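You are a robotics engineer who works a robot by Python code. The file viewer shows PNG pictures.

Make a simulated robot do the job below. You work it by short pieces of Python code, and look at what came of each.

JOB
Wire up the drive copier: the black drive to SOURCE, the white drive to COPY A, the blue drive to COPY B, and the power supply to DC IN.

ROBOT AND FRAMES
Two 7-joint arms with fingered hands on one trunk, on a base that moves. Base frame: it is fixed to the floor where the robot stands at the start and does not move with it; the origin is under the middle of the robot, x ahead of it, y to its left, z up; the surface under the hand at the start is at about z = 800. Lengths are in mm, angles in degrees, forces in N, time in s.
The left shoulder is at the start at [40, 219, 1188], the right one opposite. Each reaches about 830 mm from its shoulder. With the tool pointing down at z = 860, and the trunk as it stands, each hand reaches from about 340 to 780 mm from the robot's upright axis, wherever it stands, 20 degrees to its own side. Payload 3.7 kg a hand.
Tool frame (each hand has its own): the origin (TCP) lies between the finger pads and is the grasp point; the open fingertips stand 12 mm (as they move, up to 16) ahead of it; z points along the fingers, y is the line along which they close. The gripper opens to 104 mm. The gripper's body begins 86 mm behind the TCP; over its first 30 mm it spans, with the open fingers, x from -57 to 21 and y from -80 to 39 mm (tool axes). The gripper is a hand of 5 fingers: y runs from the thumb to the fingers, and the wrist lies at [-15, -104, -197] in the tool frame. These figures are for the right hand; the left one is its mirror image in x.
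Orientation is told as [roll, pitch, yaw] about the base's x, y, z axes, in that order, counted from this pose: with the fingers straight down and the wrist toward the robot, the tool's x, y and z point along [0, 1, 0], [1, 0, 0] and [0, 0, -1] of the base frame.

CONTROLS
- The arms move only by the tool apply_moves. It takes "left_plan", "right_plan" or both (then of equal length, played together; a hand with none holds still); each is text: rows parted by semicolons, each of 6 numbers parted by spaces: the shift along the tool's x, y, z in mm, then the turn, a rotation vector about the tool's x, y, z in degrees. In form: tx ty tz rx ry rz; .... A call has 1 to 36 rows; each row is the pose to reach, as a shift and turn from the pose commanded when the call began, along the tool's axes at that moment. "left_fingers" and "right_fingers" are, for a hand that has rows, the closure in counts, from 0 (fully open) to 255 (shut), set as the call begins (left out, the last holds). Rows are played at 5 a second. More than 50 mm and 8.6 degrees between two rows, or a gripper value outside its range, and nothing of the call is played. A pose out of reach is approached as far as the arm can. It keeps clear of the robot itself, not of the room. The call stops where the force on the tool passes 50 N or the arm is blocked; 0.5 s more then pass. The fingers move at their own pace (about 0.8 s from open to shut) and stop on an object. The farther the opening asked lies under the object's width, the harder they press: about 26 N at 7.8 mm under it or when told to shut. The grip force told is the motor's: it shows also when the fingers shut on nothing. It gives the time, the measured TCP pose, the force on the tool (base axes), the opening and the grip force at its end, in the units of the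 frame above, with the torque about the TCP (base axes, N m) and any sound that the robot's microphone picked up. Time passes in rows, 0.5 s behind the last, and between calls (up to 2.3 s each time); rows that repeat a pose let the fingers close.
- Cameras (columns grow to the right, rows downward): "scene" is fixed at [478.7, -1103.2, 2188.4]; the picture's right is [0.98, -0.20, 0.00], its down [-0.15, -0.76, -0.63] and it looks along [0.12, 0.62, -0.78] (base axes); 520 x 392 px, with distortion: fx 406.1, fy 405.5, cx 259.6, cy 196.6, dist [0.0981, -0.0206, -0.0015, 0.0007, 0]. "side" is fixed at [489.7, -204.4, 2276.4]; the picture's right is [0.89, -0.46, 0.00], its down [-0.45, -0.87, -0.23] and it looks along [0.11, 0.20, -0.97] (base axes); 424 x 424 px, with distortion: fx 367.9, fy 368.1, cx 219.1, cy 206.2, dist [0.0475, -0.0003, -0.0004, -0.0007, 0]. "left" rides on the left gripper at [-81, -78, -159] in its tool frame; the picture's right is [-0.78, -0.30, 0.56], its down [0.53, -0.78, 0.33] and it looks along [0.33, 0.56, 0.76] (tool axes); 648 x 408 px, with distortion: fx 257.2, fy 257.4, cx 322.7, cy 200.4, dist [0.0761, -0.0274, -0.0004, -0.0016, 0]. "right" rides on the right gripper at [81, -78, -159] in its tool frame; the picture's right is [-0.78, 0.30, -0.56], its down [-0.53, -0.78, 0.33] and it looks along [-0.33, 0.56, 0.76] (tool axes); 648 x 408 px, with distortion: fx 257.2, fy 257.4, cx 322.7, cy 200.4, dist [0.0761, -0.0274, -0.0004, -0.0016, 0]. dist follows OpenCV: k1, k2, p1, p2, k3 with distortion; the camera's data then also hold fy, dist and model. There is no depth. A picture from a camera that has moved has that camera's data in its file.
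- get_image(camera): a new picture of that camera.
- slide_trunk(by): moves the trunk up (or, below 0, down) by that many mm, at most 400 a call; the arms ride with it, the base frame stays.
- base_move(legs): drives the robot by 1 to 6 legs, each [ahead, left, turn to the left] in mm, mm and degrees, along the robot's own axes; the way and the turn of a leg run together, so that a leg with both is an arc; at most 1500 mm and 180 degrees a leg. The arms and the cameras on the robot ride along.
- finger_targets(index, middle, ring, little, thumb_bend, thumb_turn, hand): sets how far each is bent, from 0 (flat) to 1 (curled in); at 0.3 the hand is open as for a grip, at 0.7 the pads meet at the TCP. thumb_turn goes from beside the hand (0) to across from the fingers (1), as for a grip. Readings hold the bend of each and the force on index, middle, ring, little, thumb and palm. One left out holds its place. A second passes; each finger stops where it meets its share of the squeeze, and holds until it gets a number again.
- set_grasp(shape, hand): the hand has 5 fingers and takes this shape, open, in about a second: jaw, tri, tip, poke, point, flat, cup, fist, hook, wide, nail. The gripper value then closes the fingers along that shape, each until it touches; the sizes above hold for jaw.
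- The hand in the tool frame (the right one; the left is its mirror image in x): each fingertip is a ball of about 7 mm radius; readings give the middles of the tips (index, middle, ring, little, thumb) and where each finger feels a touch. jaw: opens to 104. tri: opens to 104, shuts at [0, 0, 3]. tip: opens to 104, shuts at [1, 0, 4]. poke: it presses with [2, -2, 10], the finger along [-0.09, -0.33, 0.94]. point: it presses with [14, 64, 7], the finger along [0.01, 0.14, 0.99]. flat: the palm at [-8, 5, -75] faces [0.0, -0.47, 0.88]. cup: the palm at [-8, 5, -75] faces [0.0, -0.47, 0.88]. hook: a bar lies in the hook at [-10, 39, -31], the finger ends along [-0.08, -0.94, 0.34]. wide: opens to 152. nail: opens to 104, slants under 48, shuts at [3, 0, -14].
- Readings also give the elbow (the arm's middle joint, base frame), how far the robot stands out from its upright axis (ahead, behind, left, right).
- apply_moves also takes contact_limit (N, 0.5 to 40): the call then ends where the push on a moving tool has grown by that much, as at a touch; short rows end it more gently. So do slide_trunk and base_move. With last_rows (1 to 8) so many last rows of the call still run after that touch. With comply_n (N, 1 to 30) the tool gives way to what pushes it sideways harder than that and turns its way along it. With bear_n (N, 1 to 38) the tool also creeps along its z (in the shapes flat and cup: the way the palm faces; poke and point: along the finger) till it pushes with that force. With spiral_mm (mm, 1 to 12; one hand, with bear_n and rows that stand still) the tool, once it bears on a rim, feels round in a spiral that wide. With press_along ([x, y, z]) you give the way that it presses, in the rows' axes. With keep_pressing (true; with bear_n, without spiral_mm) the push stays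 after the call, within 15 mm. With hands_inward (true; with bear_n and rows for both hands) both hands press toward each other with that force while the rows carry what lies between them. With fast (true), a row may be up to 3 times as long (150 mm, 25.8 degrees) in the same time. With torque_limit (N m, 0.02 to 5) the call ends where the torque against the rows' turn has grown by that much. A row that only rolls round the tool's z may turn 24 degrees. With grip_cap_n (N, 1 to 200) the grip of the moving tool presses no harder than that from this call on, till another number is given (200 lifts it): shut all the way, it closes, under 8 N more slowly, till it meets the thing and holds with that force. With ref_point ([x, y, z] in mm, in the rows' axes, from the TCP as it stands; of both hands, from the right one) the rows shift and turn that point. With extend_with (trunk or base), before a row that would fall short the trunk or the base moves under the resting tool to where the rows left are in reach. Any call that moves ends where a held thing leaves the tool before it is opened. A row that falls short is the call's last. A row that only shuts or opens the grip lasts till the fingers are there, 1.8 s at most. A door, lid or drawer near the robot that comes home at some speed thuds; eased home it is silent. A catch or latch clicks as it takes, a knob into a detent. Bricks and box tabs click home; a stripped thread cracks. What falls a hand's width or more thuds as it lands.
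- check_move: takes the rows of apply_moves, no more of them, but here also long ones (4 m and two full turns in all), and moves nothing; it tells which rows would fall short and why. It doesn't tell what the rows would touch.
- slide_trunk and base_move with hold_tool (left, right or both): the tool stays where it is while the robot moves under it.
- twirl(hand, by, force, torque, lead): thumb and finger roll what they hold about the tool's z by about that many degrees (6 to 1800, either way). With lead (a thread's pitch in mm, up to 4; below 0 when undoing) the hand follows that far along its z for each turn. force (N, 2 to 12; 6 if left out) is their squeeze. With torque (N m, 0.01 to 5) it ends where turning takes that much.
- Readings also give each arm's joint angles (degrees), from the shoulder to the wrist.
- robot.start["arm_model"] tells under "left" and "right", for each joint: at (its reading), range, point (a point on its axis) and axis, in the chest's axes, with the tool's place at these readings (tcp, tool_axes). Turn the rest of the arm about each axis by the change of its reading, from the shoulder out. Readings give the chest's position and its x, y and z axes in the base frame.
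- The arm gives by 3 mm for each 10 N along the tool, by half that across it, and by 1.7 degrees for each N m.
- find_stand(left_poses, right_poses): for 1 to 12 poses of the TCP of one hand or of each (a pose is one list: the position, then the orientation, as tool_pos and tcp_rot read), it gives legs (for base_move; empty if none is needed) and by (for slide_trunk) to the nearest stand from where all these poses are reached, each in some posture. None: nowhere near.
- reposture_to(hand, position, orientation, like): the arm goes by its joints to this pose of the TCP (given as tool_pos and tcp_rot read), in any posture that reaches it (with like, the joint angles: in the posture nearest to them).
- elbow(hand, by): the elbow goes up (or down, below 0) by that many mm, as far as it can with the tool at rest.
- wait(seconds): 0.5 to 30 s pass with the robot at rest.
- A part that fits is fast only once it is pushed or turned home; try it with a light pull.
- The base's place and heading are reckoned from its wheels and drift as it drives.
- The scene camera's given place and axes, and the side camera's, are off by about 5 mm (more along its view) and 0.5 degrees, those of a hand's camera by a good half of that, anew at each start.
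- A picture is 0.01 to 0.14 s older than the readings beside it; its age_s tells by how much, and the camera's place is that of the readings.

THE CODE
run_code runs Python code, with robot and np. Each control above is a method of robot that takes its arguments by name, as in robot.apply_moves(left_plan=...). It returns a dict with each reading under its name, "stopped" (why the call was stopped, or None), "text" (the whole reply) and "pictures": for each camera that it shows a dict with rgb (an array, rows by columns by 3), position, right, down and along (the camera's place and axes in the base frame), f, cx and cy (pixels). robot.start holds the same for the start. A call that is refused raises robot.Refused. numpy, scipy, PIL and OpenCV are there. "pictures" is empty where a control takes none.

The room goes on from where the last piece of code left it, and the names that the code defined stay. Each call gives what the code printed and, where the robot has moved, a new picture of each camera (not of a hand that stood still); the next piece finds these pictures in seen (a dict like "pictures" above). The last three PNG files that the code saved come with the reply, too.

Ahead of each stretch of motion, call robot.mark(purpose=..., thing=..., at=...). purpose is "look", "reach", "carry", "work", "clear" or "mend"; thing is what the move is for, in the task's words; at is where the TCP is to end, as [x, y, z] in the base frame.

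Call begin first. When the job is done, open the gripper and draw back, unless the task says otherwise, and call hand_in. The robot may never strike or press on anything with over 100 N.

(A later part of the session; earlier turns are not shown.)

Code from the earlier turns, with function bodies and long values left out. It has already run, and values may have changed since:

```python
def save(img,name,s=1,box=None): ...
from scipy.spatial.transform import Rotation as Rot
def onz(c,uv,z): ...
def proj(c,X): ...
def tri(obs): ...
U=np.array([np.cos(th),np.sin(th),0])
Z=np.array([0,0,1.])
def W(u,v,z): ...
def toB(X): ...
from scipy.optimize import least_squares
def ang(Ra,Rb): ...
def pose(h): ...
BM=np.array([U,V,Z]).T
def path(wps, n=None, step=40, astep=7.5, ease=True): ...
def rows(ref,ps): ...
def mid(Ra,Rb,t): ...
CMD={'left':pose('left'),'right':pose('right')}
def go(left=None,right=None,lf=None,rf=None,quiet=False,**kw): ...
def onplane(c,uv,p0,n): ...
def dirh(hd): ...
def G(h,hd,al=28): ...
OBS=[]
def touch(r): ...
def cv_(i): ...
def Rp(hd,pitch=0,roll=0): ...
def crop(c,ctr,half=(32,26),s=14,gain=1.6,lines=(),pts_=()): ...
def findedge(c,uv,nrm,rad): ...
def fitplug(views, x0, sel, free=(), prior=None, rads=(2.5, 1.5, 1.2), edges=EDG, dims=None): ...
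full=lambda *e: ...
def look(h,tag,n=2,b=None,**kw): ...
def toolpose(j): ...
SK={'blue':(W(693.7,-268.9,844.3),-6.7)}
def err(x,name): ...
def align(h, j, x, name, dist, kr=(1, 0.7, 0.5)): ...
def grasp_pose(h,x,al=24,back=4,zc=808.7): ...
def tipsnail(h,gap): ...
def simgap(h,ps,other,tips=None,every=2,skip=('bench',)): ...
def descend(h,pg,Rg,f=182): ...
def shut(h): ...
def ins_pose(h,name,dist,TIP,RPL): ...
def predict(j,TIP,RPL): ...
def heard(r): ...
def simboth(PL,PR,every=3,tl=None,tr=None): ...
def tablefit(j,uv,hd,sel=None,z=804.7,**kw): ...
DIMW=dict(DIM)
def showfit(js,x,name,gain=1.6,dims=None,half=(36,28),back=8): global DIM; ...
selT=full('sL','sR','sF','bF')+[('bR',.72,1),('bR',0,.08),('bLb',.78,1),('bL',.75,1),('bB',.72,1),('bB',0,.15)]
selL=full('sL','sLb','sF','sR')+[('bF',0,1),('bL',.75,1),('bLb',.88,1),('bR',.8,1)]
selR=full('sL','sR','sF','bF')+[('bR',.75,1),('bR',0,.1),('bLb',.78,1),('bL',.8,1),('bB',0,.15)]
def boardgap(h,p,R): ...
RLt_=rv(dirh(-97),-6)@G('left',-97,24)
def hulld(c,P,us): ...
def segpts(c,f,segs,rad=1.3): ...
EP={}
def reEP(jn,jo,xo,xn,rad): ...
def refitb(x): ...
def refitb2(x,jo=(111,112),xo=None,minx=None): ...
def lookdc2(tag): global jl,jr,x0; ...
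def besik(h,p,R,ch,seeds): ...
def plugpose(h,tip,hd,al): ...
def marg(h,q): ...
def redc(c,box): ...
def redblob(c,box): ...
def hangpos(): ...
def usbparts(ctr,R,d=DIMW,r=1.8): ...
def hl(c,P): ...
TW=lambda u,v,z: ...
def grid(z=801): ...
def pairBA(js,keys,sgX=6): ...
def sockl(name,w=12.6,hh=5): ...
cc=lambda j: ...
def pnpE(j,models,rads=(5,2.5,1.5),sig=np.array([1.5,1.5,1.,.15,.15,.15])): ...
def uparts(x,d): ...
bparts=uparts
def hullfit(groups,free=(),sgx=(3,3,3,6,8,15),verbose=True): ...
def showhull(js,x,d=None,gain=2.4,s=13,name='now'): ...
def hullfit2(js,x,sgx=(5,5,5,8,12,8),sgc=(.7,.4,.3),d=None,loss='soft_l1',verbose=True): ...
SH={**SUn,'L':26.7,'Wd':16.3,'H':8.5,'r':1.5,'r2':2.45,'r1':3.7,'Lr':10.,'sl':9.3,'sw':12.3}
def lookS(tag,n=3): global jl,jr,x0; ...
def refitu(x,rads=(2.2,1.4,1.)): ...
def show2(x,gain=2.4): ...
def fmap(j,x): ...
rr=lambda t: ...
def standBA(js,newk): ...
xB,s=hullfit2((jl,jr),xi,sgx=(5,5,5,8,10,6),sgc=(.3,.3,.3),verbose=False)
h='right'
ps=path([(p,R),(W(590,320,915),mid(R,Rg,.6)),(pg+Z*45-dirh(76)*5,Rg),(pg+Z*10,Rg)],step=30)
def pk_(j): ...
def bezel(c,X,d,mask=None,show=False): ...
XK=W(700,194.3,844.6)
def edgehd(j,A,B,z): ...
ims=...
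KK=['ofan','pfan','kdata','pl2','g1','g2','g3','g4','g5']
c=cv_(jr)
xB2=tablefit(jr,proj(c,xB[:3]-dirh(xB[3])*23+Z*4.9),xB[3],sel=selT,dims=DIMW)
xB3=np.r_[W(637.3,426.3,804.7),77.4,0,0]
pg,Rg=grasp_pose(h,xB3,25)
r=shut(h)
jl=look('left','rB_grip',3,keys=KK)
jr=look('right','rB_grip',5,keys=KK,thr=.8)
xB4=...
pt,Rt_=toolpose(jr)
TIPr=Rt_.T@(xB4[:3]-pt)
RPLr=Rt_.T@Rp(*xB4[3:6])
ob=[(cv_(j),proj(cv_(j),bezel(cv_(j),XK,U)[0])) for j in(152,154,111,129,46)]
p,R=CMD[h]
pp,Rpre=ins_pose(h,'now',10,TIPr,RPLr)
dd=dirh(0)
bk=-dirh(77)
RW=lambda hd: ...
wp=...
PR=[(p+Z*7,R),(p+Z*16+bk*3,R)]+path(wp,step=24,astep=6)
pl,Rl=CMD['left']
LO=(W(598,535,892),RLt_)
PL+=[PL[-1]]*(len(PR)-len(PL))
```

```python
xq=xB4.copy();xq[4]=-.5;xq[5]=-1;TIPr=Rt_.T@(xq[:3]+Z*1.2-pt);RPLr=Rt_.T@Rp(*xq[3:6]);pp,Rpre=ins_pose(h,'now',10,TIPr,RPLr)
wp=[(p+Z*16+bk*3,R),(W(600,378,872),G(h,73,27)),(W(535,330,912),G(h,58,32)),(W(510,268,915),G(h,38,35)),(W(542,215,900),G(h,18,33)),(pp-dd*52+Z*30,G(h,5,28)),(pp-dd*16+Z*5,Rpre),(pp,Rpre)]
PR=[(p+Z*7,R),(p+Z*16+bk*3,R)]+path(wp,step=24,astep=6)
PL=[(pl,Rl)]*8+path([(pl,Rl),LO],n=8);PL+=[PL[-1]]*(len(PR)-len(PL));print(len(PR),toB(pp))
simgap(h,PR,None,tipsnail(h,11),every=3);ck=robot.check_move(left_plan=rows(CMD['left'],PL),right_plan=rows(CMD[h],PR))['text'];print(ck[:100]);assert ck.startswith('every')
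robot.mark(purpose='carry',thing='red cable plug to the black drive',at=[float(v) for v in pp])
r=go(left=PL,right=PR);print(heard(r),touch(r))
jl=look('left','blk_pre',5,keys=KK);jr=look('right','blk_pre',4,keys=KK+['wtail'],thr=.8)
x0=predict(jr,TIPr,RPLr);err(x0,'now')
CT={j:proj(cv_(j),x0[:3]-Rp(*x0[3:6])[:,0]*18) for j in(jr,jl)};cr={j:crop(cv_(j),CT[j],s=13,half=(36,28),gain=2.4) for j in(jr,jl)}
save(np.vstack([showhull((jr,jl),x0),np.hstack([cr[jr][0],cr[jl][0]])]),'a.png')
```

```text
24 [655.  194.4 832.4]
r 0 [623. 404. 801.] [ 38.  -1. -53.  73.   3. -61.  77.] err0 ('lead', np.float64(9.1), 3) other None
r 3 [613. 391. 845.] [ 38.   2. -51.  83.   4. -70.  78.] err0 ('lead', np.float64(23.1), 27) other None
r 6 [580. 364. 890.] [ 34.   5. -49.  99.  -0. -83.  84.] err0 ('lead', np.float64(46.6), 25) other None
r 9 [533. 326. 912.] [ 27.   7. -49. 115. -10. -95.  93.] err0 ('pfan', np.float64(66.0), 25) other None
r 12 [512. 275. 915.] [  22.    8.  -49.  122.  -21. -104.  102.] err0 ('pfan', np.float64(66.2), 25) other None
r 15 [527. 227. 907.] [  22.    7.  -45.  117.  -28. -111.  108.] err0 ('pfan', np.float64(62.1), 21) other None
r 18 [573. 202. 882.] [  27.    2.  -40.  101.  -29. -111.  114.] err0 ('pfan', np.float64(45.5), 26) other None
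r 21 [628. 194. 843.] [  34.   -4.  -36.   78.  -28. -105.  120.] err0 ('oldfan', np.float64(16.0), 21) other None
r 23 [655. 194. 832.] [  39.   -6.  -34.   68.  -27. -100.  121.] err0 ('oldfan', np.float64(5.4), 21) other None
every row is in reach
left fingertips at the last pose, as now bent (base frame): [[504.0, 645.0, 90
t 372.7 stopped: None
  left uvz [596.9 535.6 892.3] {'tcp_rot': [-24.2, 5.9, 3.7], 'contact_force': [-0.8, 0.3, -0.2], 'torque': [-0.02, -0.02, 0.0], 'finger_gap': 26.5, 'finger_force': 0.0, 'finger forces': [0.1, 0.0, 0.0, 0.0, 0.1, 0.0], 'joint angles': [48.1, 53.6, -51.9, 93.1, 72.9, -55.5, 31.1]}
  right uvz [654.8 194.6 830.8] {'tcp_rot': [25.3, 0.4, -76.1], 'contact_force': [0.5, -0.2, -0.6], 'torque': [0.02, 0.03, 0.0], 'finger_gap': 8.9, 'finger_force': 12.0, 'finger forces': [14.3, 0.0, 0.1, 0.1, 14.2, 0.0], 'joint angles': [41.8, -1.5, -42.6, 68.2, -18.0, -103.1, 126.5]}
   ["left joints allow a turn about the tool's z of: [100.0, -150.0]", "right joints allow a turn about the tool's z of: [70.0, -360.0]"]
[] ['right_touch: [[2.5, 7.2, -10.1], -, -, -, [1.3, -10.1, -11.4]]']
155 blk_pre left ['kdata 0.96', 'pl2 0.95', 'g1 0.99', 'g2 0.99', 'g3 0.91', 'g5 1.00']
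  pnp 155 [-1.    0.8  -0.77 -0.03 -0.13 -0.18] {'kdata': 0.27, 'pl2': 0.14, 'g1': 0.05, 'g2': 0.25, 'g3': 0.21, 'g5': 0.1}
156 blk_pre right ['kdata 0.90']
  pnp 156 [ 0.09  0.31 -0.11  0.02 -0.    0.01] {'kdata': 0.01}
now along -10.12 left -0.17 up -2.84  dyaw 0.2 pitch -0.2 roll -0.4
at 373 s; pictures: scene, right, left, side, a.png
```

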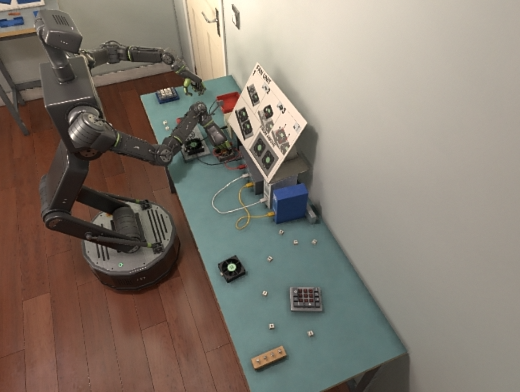

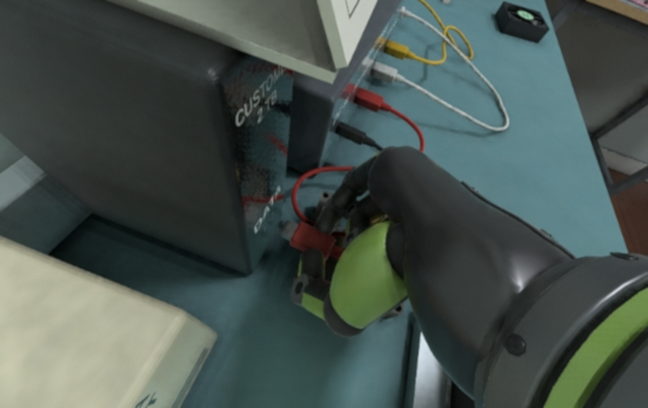

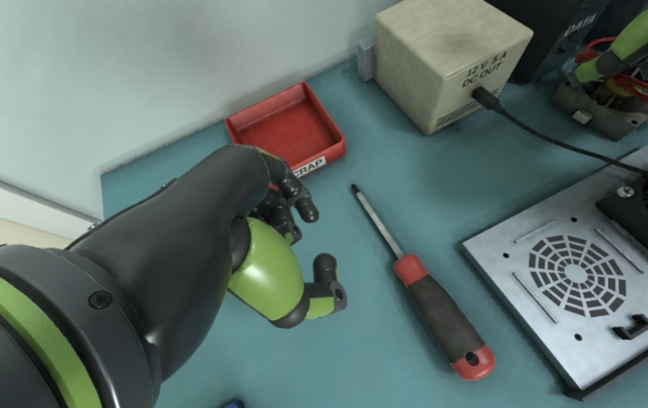

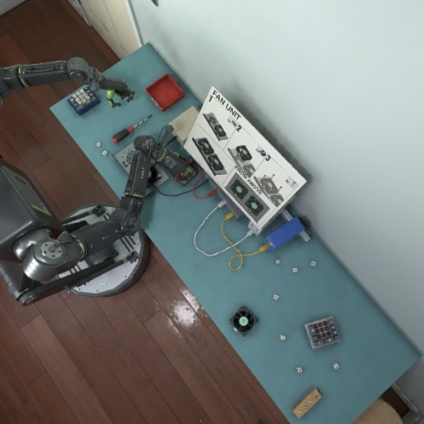

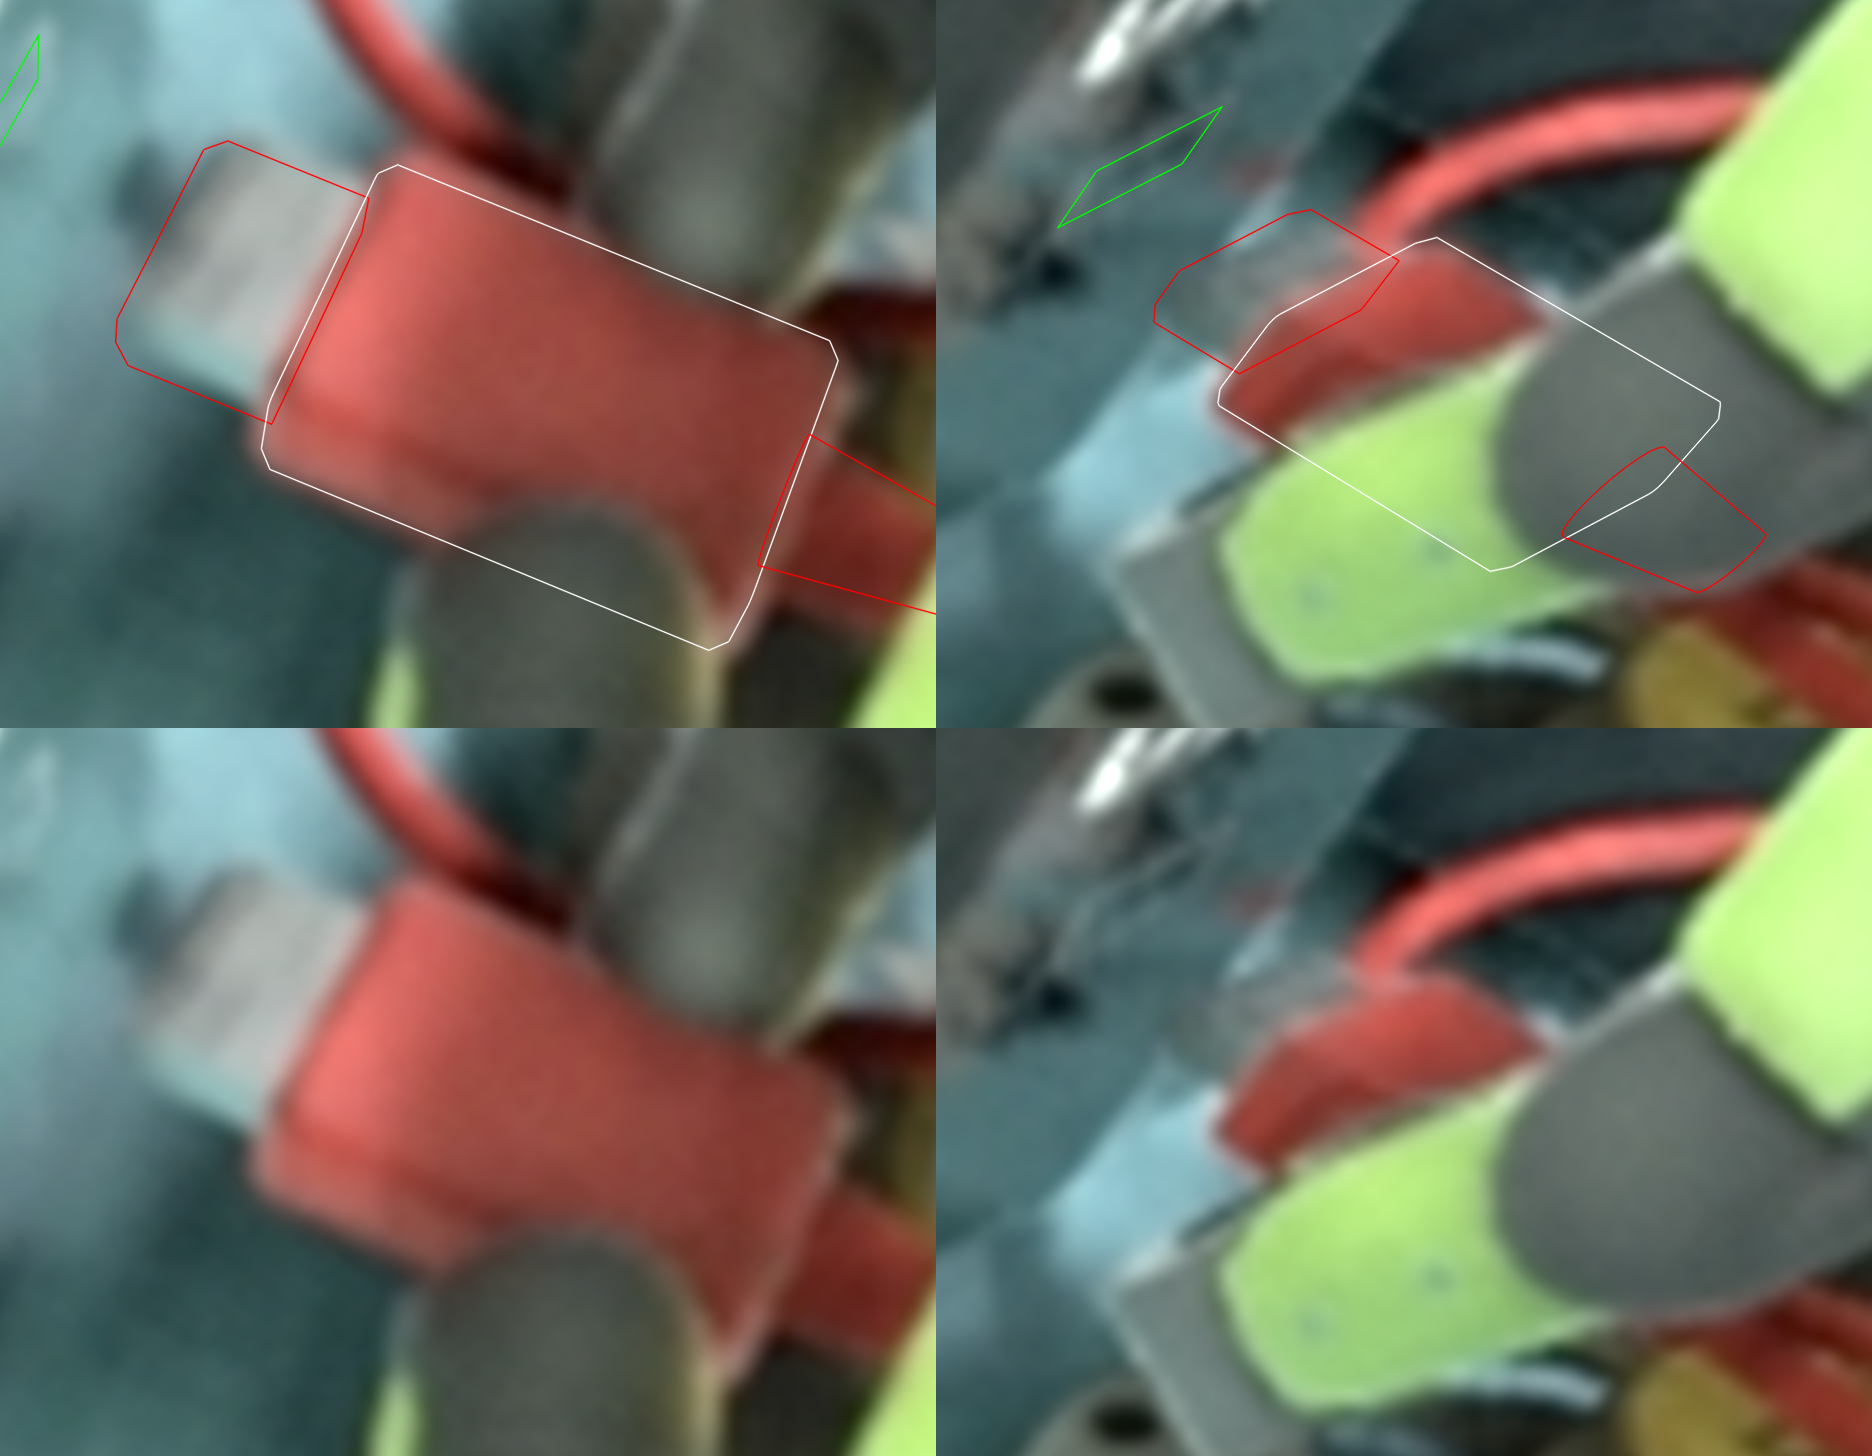

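```python
EP[jr]=segpts(cv_(jr),cr[jr][1],[('b',(380,172),(395,152)),('b',(792,322),(832,343)),('b',(850,395),(835,440)),('b',(275,475),(420,545)),('b',(250,410),(247,440)),('b',(742,640),(762,600)),('s',(270,140),(355,175)),('s',(145,265),(210,165)),('s',(160,360),(240,400)),('r',(850,460),(925,500)),('r',(790,605),(860,630))],rad=1.)
EP[jl]=segpts(cv_(jl),cr[jl][1],[('b',(530,255),(610,305)),('b',(285,418),(320,442)),('b',(280,385),(305,350)),('b',(470,245),(505,240)),('s',(232,298),(243,282)),('s',(245,335),(285,357)),('s',(295,265),(365,232))],rad=.9)
for p0,r0 in((0,0),(-5,5),(5,-5)):
    xi=x0.copy();xi[4]=p0;xi[5]=r0;q,s=hullfit2((jr,jl),xi,sgx=(3,3,3,6,8,6),sgc=(.5,.05,.05))
xr,s=hullfit2((jr,jl),x0,sgx=(3,3,3,6,8,5),sgc=(.5,.05,.05))
bz=[bezel(cv_(j),SK['now'][0],U) for j in(jl,jr)];print([toB(b_[0]).round(2) for b_ in bz])
save(np.vstack([showhull((jr,jl),xr),np.hstack([crop(cv_(j),proj(cv_(j),SK['now'][0]),s=13,half=(36,28),gain=3.2,lines=sockl('now'))[0] for j in(jr,jl)])]),'a.png')
print([(proj(cv_(jl),SK['now'][0]+e)-proj(cv_(jl),SK['now'][0])).round(2).tolist() for e in Rp(0).T])
```

```text
now along -10.99 left -1.27 up -3.56  dyaw -4.7 pitch -4.6 roll -1.6
   cost 121.8 camoff [-0.2 -0.   0. ] sd [0.2 0.2 0.4 0.8 1.8 1.9]
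now along -10.95 left -1.32 up -3.73  dyaw -4.8 pitch -5.2 roll -1.8
   cost 122.3 camoff [-0.3 -0.   0. ] sd [0.2 0.2 0.4 0.8 1.8 1.9]
now along -10.99 left -1.26 up -3.54  dyaw -4.6 pitch -4.5 roll -1.9
   cost 122.4 camoff [-0.2 -0.   0. ] sd [0.2 0.2 0.4 0.8 1.8 1.9]
now along -10.99 left -1.27 up -3.56  dyaw -4.7 pitch -4.6 roll -1.6
   cost 121.8 camoff [-0.2 -0.   0. ] sd [0.2 0.2 0.4 0.8 1.8 1.9]
[array([700.1, 193.5, 844. ]), array([700.1, 193. , 840. ])]
[[-0.77, -0.46], [-0.77, 0.39], [0.61, -0.88]]
at 373 s; pictures: a.png
```

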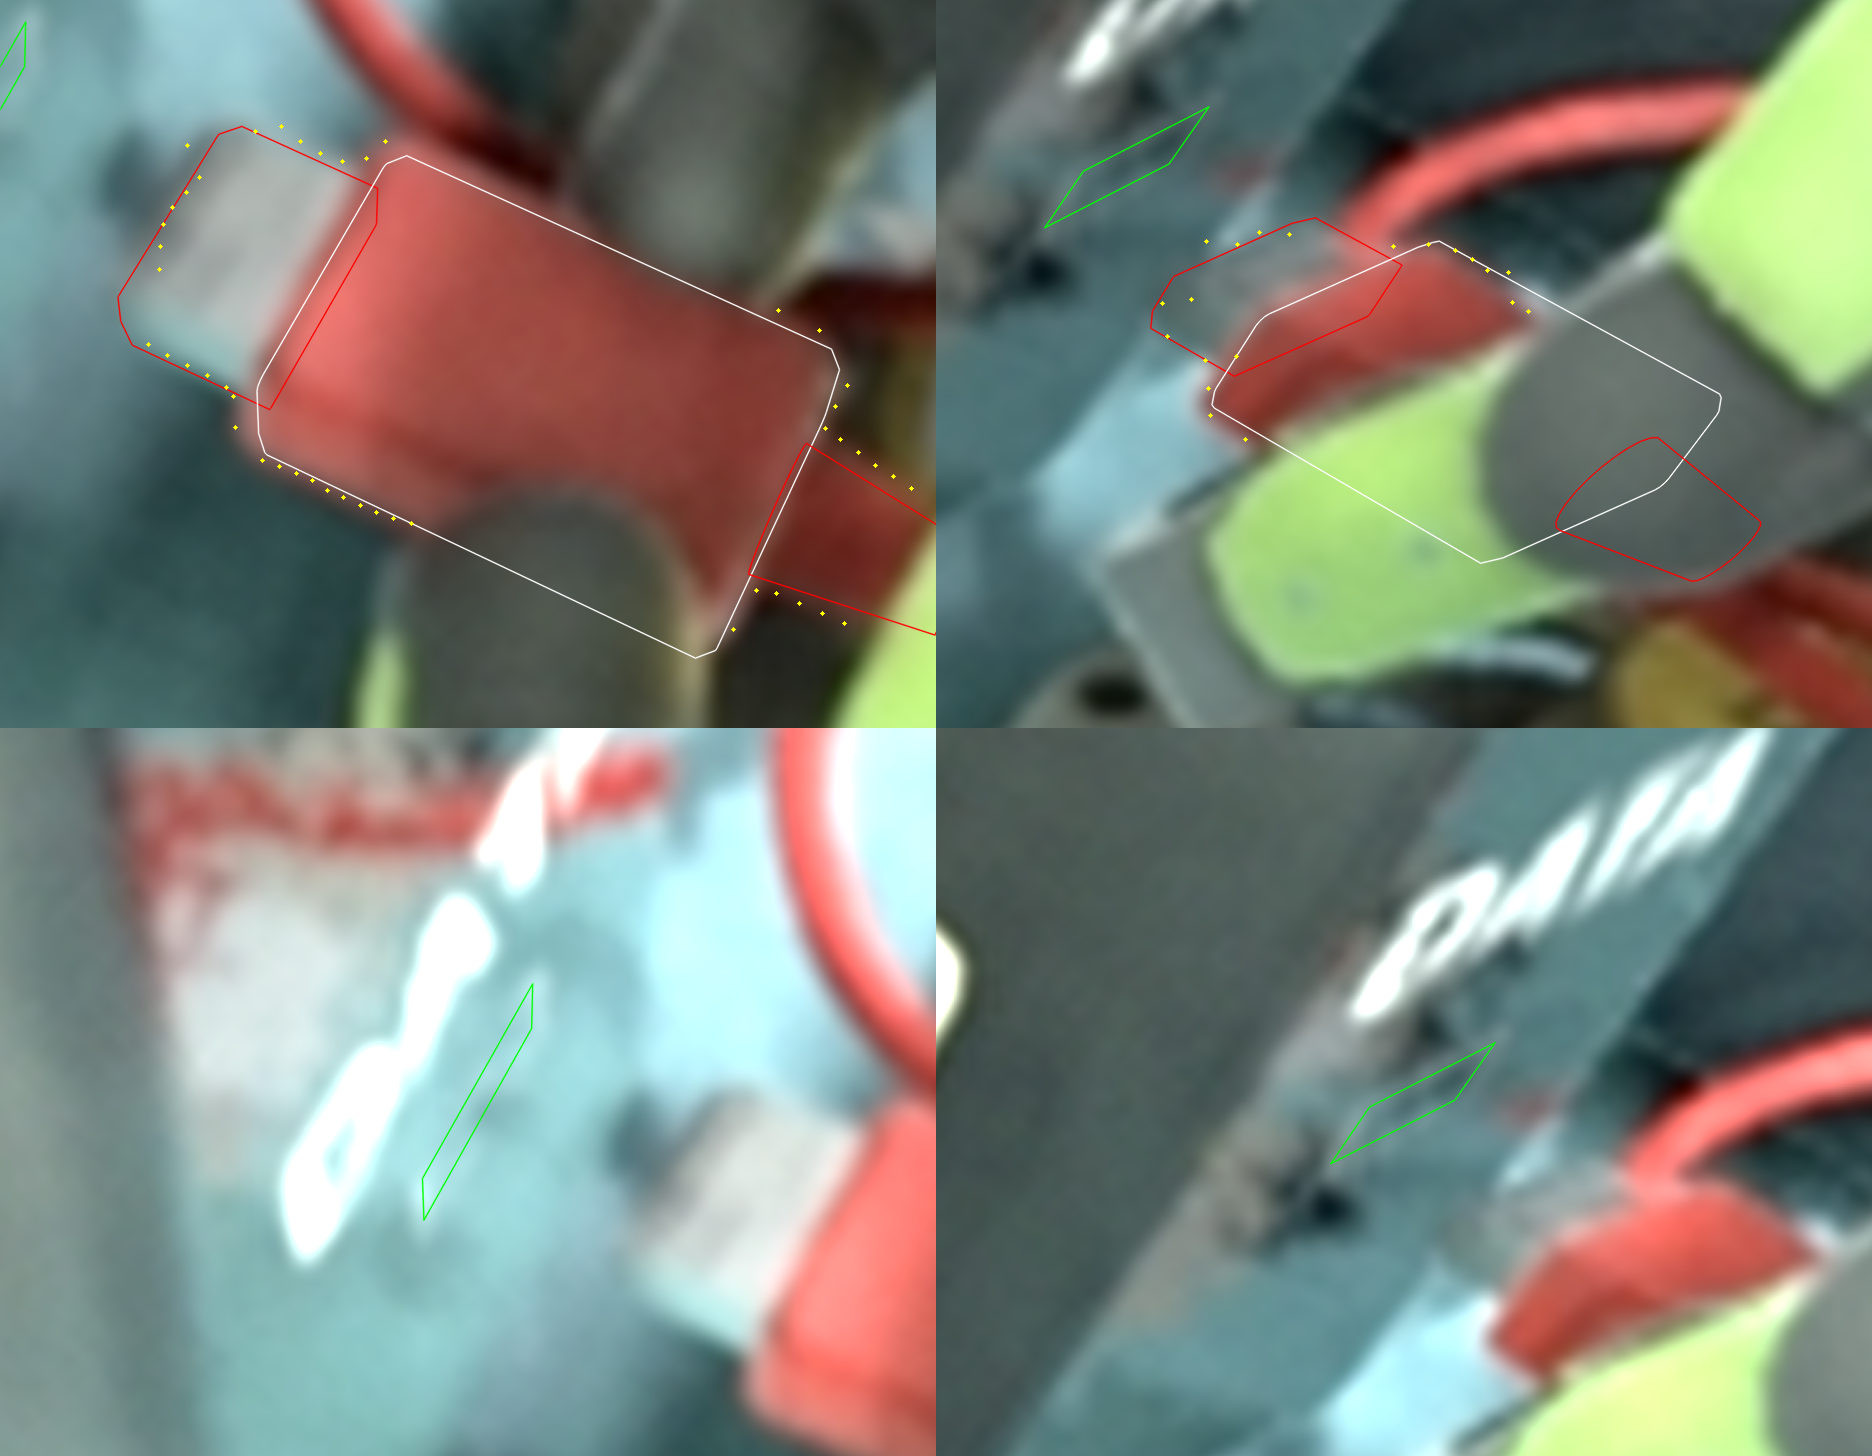

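```python
def hullfit2(js,x,sgx=(5,5,5,8,12,8),sgc=(.5,.05,.05),d=None,loss='soft_l1',verbose=True):
    d=d or SH;cs=[cv_(j) for j in js]
    def f(dq):
        P=bparts(x+dq[:6],d);o=[];off=Rp(SK['now'][1])@dq[6:9]
        for i,j in enumerate(js): o+=[(hulld(cs[i],P[k]+(off if i==0 else 0),us)-dq[9+2*i+(k=='s')])/.4 for k,us in EP[j].items()]
        return np.r_[np.concatenate(o),dq/np.r_[sgx,sgc,.6,.6,.25,.25]]
    s=least_squares(f,np.zeros(13),loss=loss,f_scale=1.5);q=x+s.x[:6]
    if verbose: err(q,'now');print('   cost',round(s.cost,1),'camoff',s.x[6:9].round(2),'bias',s.x[9:].round(2),'sd',np.sqrt(np.diag(np.linalg.inv(s.jac.T@s.jac)))[:6].round(2))
    return q,s
for p0,r0 in((0,0),(-5,5),(5,-5)):
    xi=x0.copy();xi[4]=p0;xi[5]=r0;q,s=hullfit2((jr,jl),xi,sgx=(3,3,3,6,8,6))
xr,s=hullfit2((jr,jl),x0,sgx=(3,3,3,6,8,5))
xe=fitplug([cv_(jr),cv_(jl)],xr,[selR,selL],prior=(xr,[3,3,3,5,5,5]),dims=DIMW,rads=(1.6,1.2));err(xe,'now');showfit([jr,jl],xe,'now',dims=DIMW,gain=2,back=16)
save(showhull((jr,jl),xr),'b.png')
```

```text
now along -10.65 left -1.73 up -3.46  dyaw -2.7 pitch 0.9 roll -4.6
   cost 42.9 camoff [-0.1  0.  -0. ] bias [ 1.2 -0.   0.2 -0.2] sd [0.3 0.2 0.4 0.9 1.9 2.7]
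now along -10.69 left -1.78 up -3.56  dyaw -2.9 pitch 0.4 roll -3.0
   cost 44.0 camoff [-0.1  0.  -0. ] bias [ 1.2  0.   0.2 -0.1] sd [0.3 0.2 0.4 0.8 1.8 2.7]
now along -10.63 left -1.66 up -3.35  dyaw -2.4 pitch 1.4 roll -5.7
   cost 42.7 camoff [-0.1  0.  -0. ] bias [ 1.2 -0.   0.1 -0.2] sd [0.3 0.2 0.4 0.9 1.9 2.7]
now along -10.66 left -1.73 up -3.47  dyaw -2.7 pitch 0.9 roll -4.3
   cost 43.0 camoff [-0.1  0.  -0. ] bias [ 1.2 -0.   0.2 -0.2] sd [0.3 0.2 0.4 0.9 1.9 2.6]
tip [689.99 192.24 840.16] hpr [-4.7  -5.07 -1.46] {} sd [0.15 0.27 0.27 0.91 1.43 1.08] 
  res {'0sL': 2.38, '0sR': -0.29, '0sF': -1.39, '0bF': 0.1, '0bR': -0.48, '0bLb': 0.09, '0bL': 0.21, '0bB': -1.5, '1sL': 1.01, '1sLb': -0.14, '1sF': -0.49, '1sR': 0.13, '1bF': -1.08, '1bL': -0.93, '1bLb': -0.18, '1bR': 0.91}
now along -10.12 left -1.81 up -4.04  dyaw -5.0 pitch -5.1 roll -1.5
at 373 s; pictures: a.png, b.png
```

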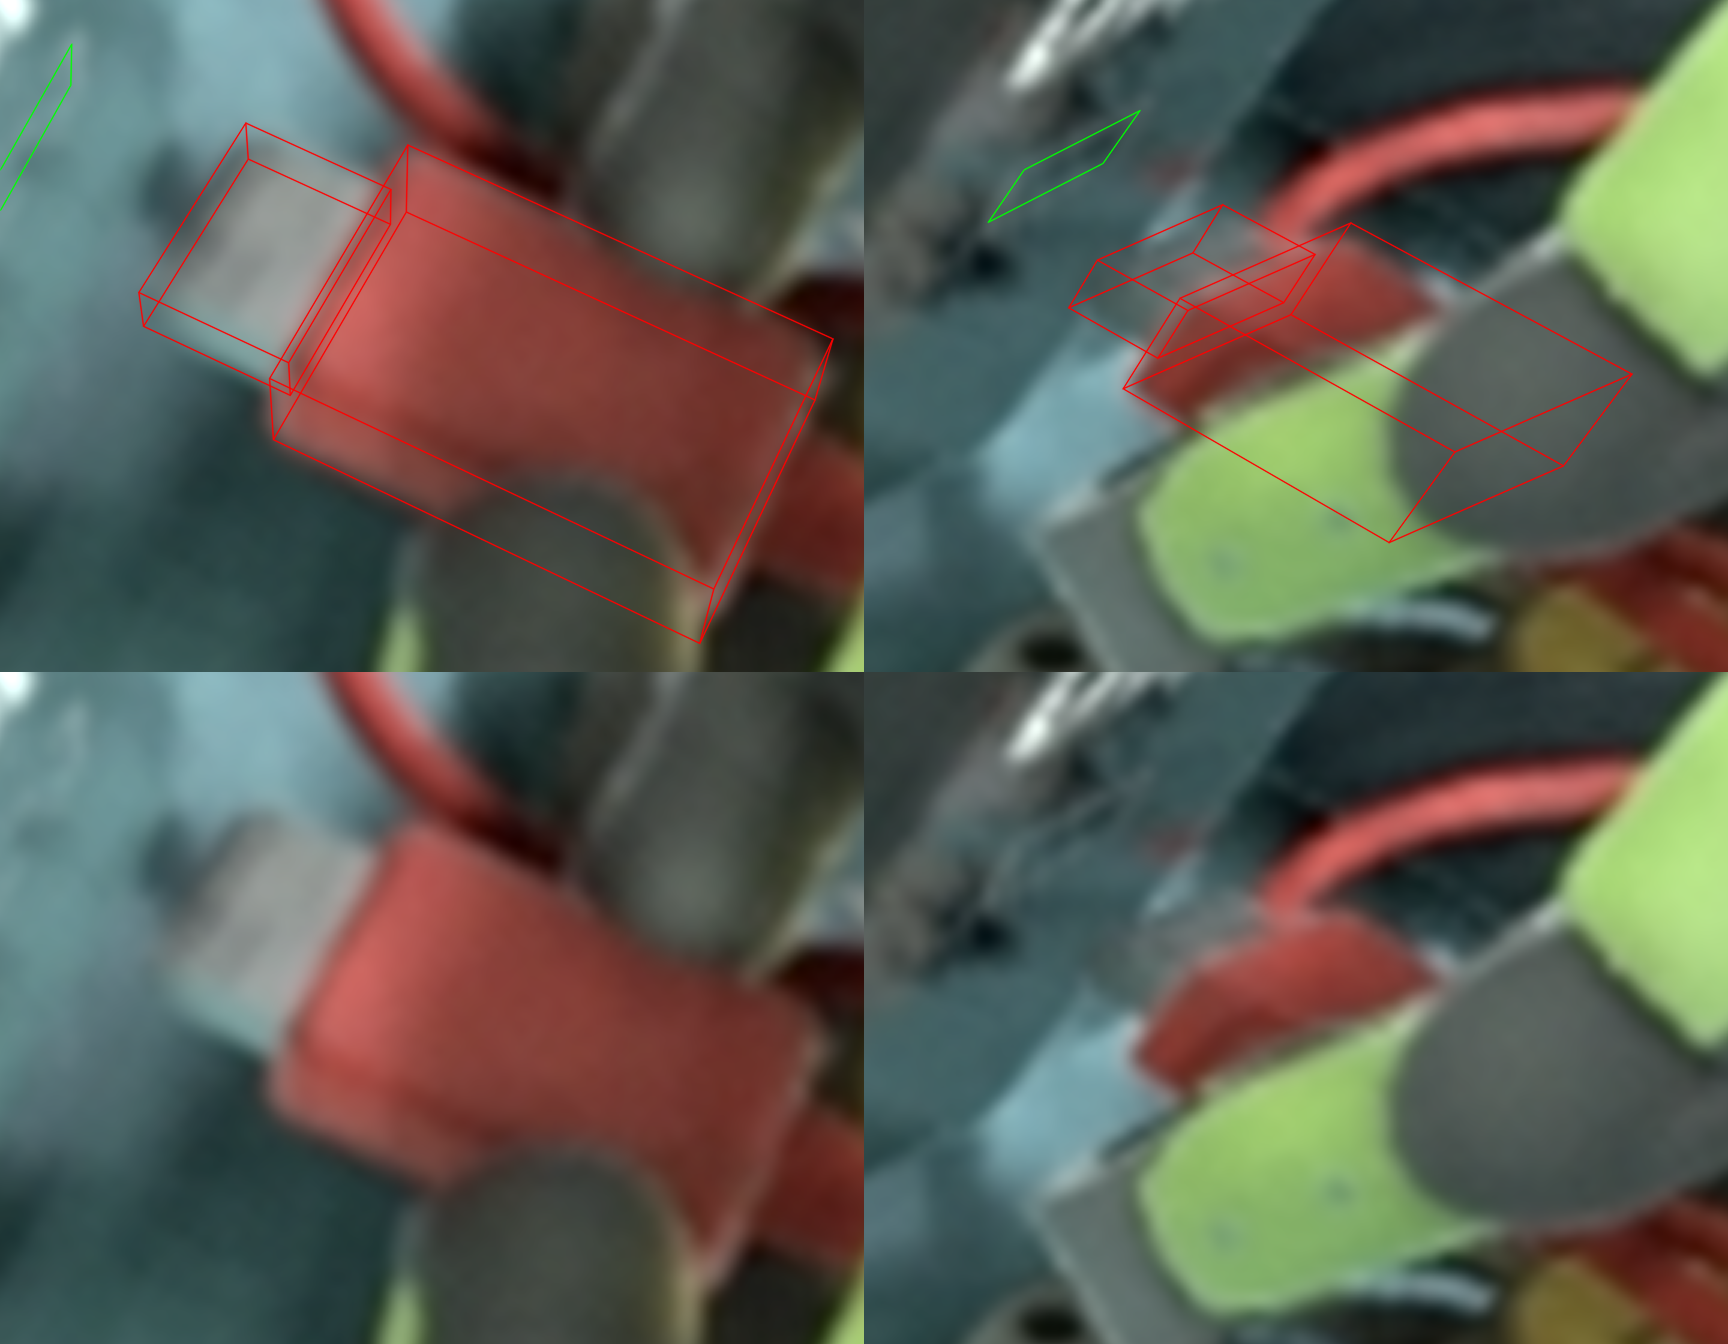

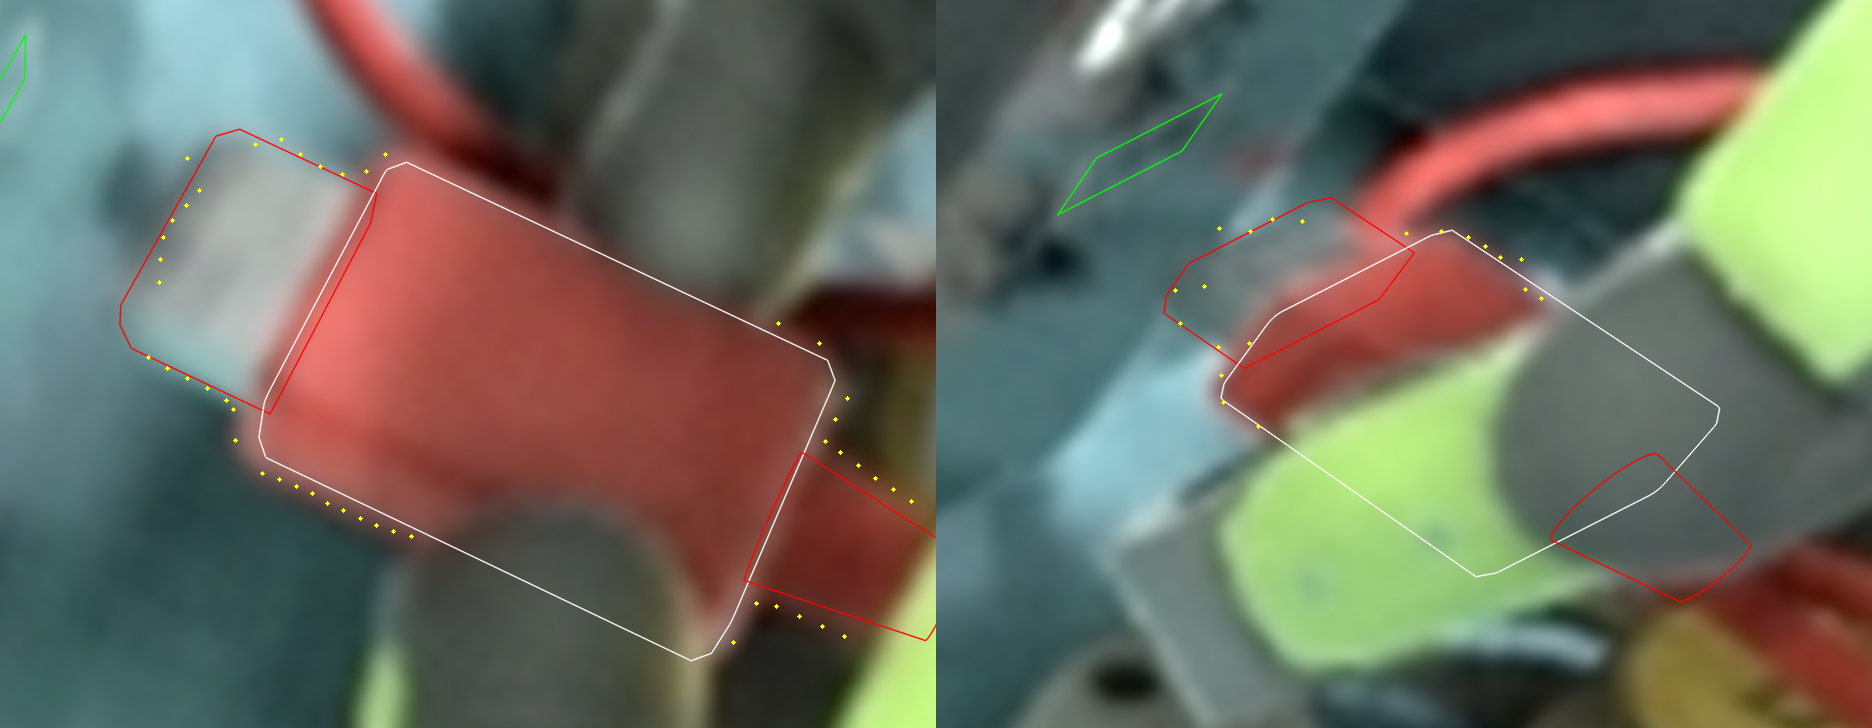

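```python
import inspect
im=showhull((jr,jl),xr);save(im,'a.png') if False else None
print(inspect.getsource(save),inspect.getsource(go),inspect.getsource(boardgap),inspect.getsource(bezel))
from PIL import Image
Image.fromarray(im).save('a.png')
Image.fromarray(np.hstack([cv_(jr)['rgb'],cv_(jl)['rgb']]).astype(np.uint8)).save('b.png')
```

```text
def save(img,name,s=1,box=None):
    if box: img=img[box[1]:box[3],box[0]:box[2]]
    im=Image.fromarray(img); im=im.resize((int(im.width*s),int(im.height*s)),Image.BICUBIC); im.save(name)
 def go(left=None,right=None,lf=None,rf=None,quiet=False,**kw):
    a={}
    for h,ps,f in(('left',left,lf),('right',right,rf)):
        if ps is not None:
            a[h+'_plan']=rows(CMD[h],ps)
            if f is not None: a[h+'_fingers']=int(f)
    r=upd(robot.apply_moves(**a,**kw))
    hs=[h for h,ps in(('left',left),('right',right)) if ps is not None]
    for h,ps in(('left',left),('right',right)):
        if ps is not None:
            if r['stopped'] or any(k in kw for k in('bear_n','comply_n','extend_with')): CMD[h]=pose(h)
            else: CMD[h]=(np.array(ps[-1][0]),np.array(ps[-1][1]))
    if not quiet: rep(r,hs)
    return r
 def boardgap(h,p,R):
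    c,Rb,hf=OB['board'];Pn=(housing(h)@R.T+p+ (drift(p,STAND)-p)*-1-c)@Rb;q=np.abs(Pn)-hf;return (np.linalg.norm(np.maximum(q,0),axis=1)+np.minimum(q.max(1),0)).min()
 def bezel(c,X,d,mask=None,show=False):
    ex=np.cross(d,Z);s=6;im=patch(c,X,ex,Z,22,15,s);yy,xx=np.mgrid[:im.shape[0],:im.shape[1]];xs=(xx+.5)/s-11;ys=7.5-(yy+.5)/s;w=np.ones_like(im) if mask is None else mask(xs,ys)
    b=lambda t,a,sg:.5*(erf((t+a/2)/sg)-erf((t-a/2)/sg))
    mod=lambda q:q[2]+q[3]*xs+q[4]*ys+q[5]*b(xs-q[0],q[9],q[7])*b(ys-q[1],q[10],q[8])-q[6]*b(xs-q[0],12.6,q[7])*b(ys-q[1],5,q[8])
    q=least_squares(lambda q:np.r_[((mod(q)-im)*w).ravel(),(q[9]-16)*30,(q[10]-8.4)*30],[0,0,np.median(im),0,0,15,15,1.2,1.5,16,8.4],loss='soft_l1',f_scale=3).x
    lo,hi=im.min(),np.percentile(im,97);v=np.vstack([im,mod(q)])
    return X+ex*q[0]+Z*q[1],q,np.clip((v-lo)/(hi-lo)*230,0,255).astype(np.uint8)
at 373 s; pictures: a.png, b.png
```

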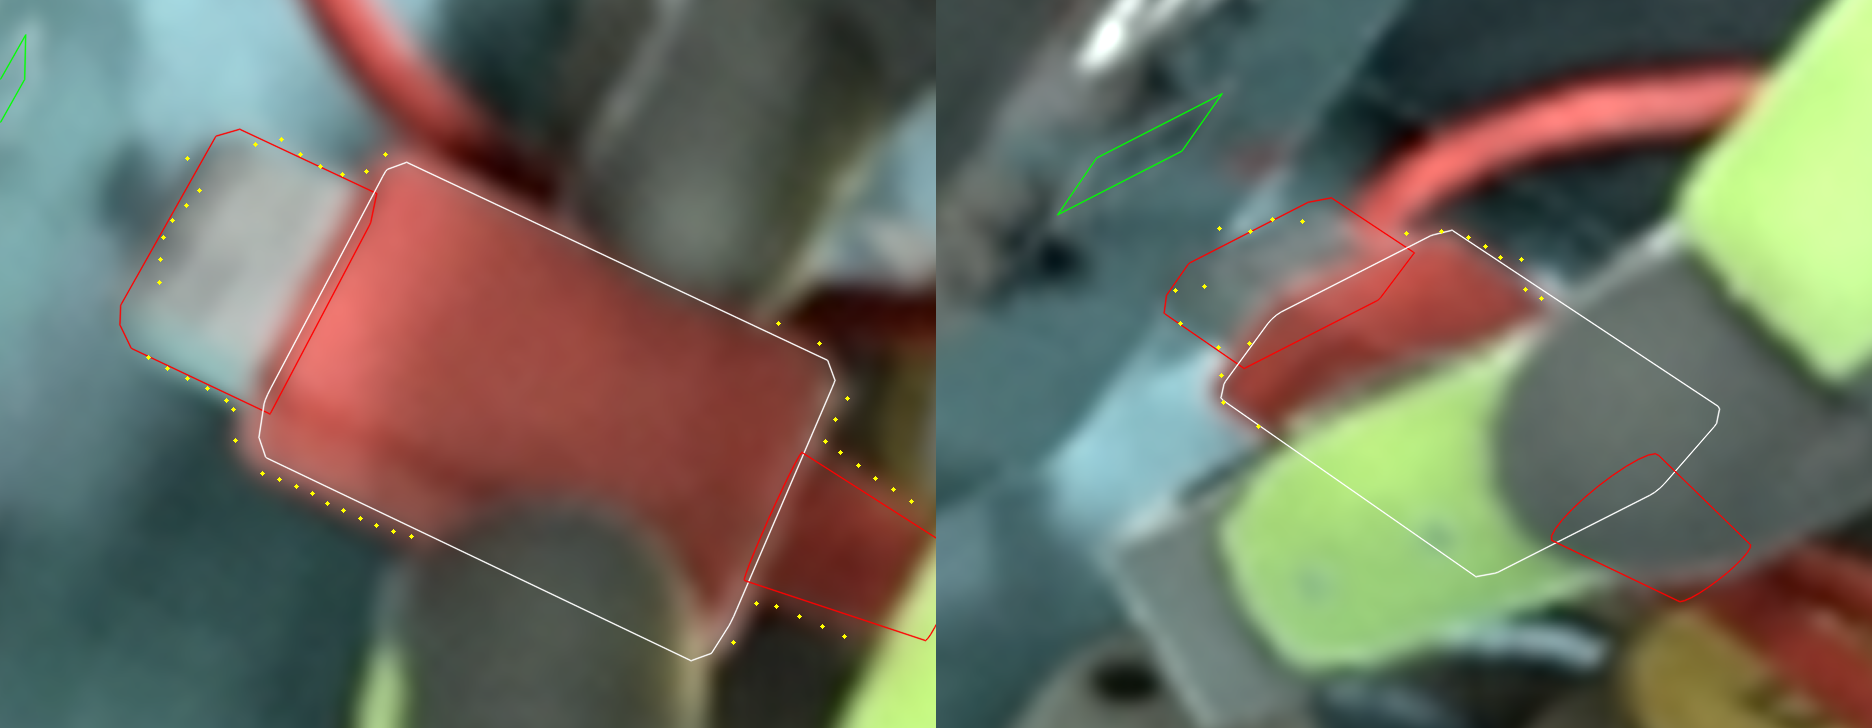

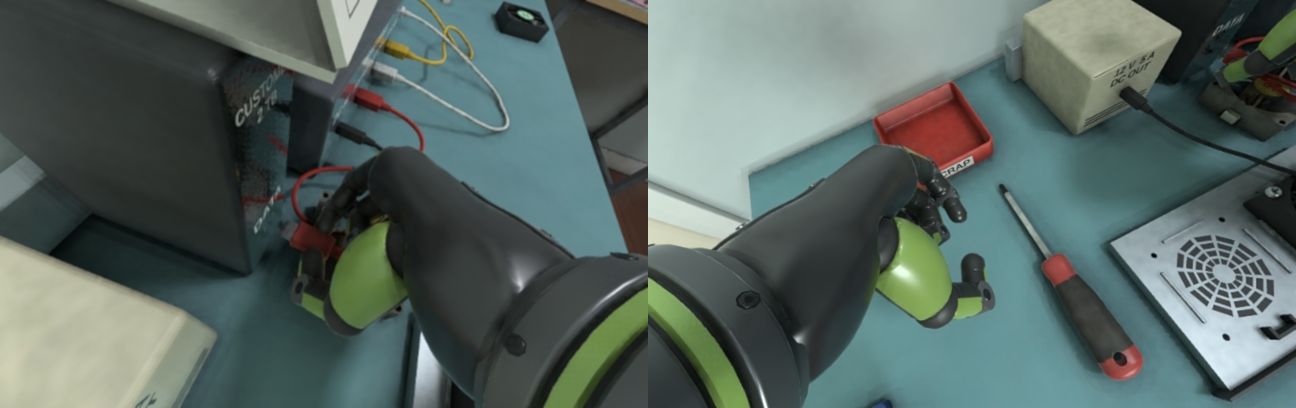

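```python
XREF=xr.copy();JREF=(jr,jl)
xg=xr.copy();xg[3]=0.3-3.3;xg[4]=-0.5;xg[5]=-3
pt,Rt_=toolpose(jr);TIPr=Rt_.T@(xr[:3]-pt);RPLr=Rt_.T@Rp(*xr[3:6]) if False else RPLr
pa,Ra,da=align(h,jr,xg,'now',2.4,kr=(1,1,.6))
print(toB(pa),toB(CMD[h][0]),ang(CMD[h][1],Ra),boardgap(h,pa,Ra))
ps=path(CMD[h],[(pa,Ra)],) if False else None
```

```text
[663.3 195.1 835.7] [655.  194.4 832.4] 3.785125933878409 52.52686695462
at 373 s; pictures: none, as the robot has not moved
```

```python
robot.mark(purpose='carry',thing='red plug to the black drive',at=[float(v) for v in pa])
p0,R0_=CMD[h]
pm=p0+(pa-p0)*.5;pm[2]=pa[2]-.3
ps=path([CMD[h],(pm,mid(R0_,Ra,.7) if False else Ra),(pa,Ra)],n=3)
r=go(**{h:ps},contact_limit=4,quiet=True);print(toB(pose(h)[0]).round(1),r['right_contact_force'],r['stopped'],touch(r))
def look2(tag):
    global jr,jl
    jl=look('left',tag+'L',keys=KK);jr=look('right',tag+'R',keys=KK,thr=.8)
def refit2(rad=1.6):
    global XREF,JREF
    jo,jlo=JREF
    pt,Rt_=toolpose(jo);tip=Rt_.T@(XREF[:3]-pt);M=Rt_.T@Rp(*XREF[3:6])
    pt,Rt_=toolpose(jr);e=Rot.from_matrix(BM.T@Rt_@M).as_euler('ZYX',degrees=True);xp=np.r_[pt+Rt_@tip,e[0],-e[1],e[2]]
    print('pred');err(xp,'now')
    reEP(jr,jo,XREF,xp,rad);reEP(jl,jlo,XREF,xp,rad+.6)
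    x,s=hullfit2((jr,jl),xp,sgx=(2,2,2,4,5,4))
    reEP(jr,jo,XREF,x,rad*.8);reEP(jl,jlo,XREF,x,rad)
    x,s=hullfit2((jr,jl),x,sgx=(2,2,2,4,5,4))
    return xp,x
look2('k2');xp,x=refit2()
Image.fromarray(showhull((jr,jl),x)).save('a.png')
```

```text
[663.8 195.6 833.5] [-0.3, 0.3, 0.2] None ['right_touch: [[3.5, 7.3, -11.4], -, -, -, [1.5, -9.7, -10.5]]']
157 k2L left ['ofan 0.77-', 'kdata 0.96', 'pl2 0.98', 'g1 0.99', 'g2 1.00', 'g3 0.99', 'g5 0.99']
  pnp 157 [-1.07  0.8  -0.73 -0.03 -0.12 -0.17] {'kdata': 0.27, 'pl2': 0.14, 'g1': 0.04, 'g2': 0.24, 'g3': 0.2, 'g5': 0.11}
158 k2R right ['kdata 0.93']
  pnp 158 [ 0.23  0.14  0.01  0.01 -0.01  0.01] {'kdata': 0.01}
pred
now along -2.01 left -0.71 up -0.41  dyaw 0.2 pitch 1.1 roll -2.2
now along -1.17 left 0.82 up 0.68  dyaw 2.1 pitch 1.3 roll -4.3
   cost 65.5 camoff [-0.1 -0.   0. ] bias [0.9 0.1 0.1 0.3] sd [0.3 0.2 0.5 0.8 1.9 2.6]
now along -1.13 left 0.59 up -0.30  dyaw 0.8 pitch -2.0 roll -6.9
   cost 38.5 camoff [ 0.3  0.  -0. ] bias [ 0.7 -0.1 -0.   0.7] sd [0.3 0.2 0.4 0.8 1.8 2.5]
at 374 s; pictures: scene, right, side, a.png
```

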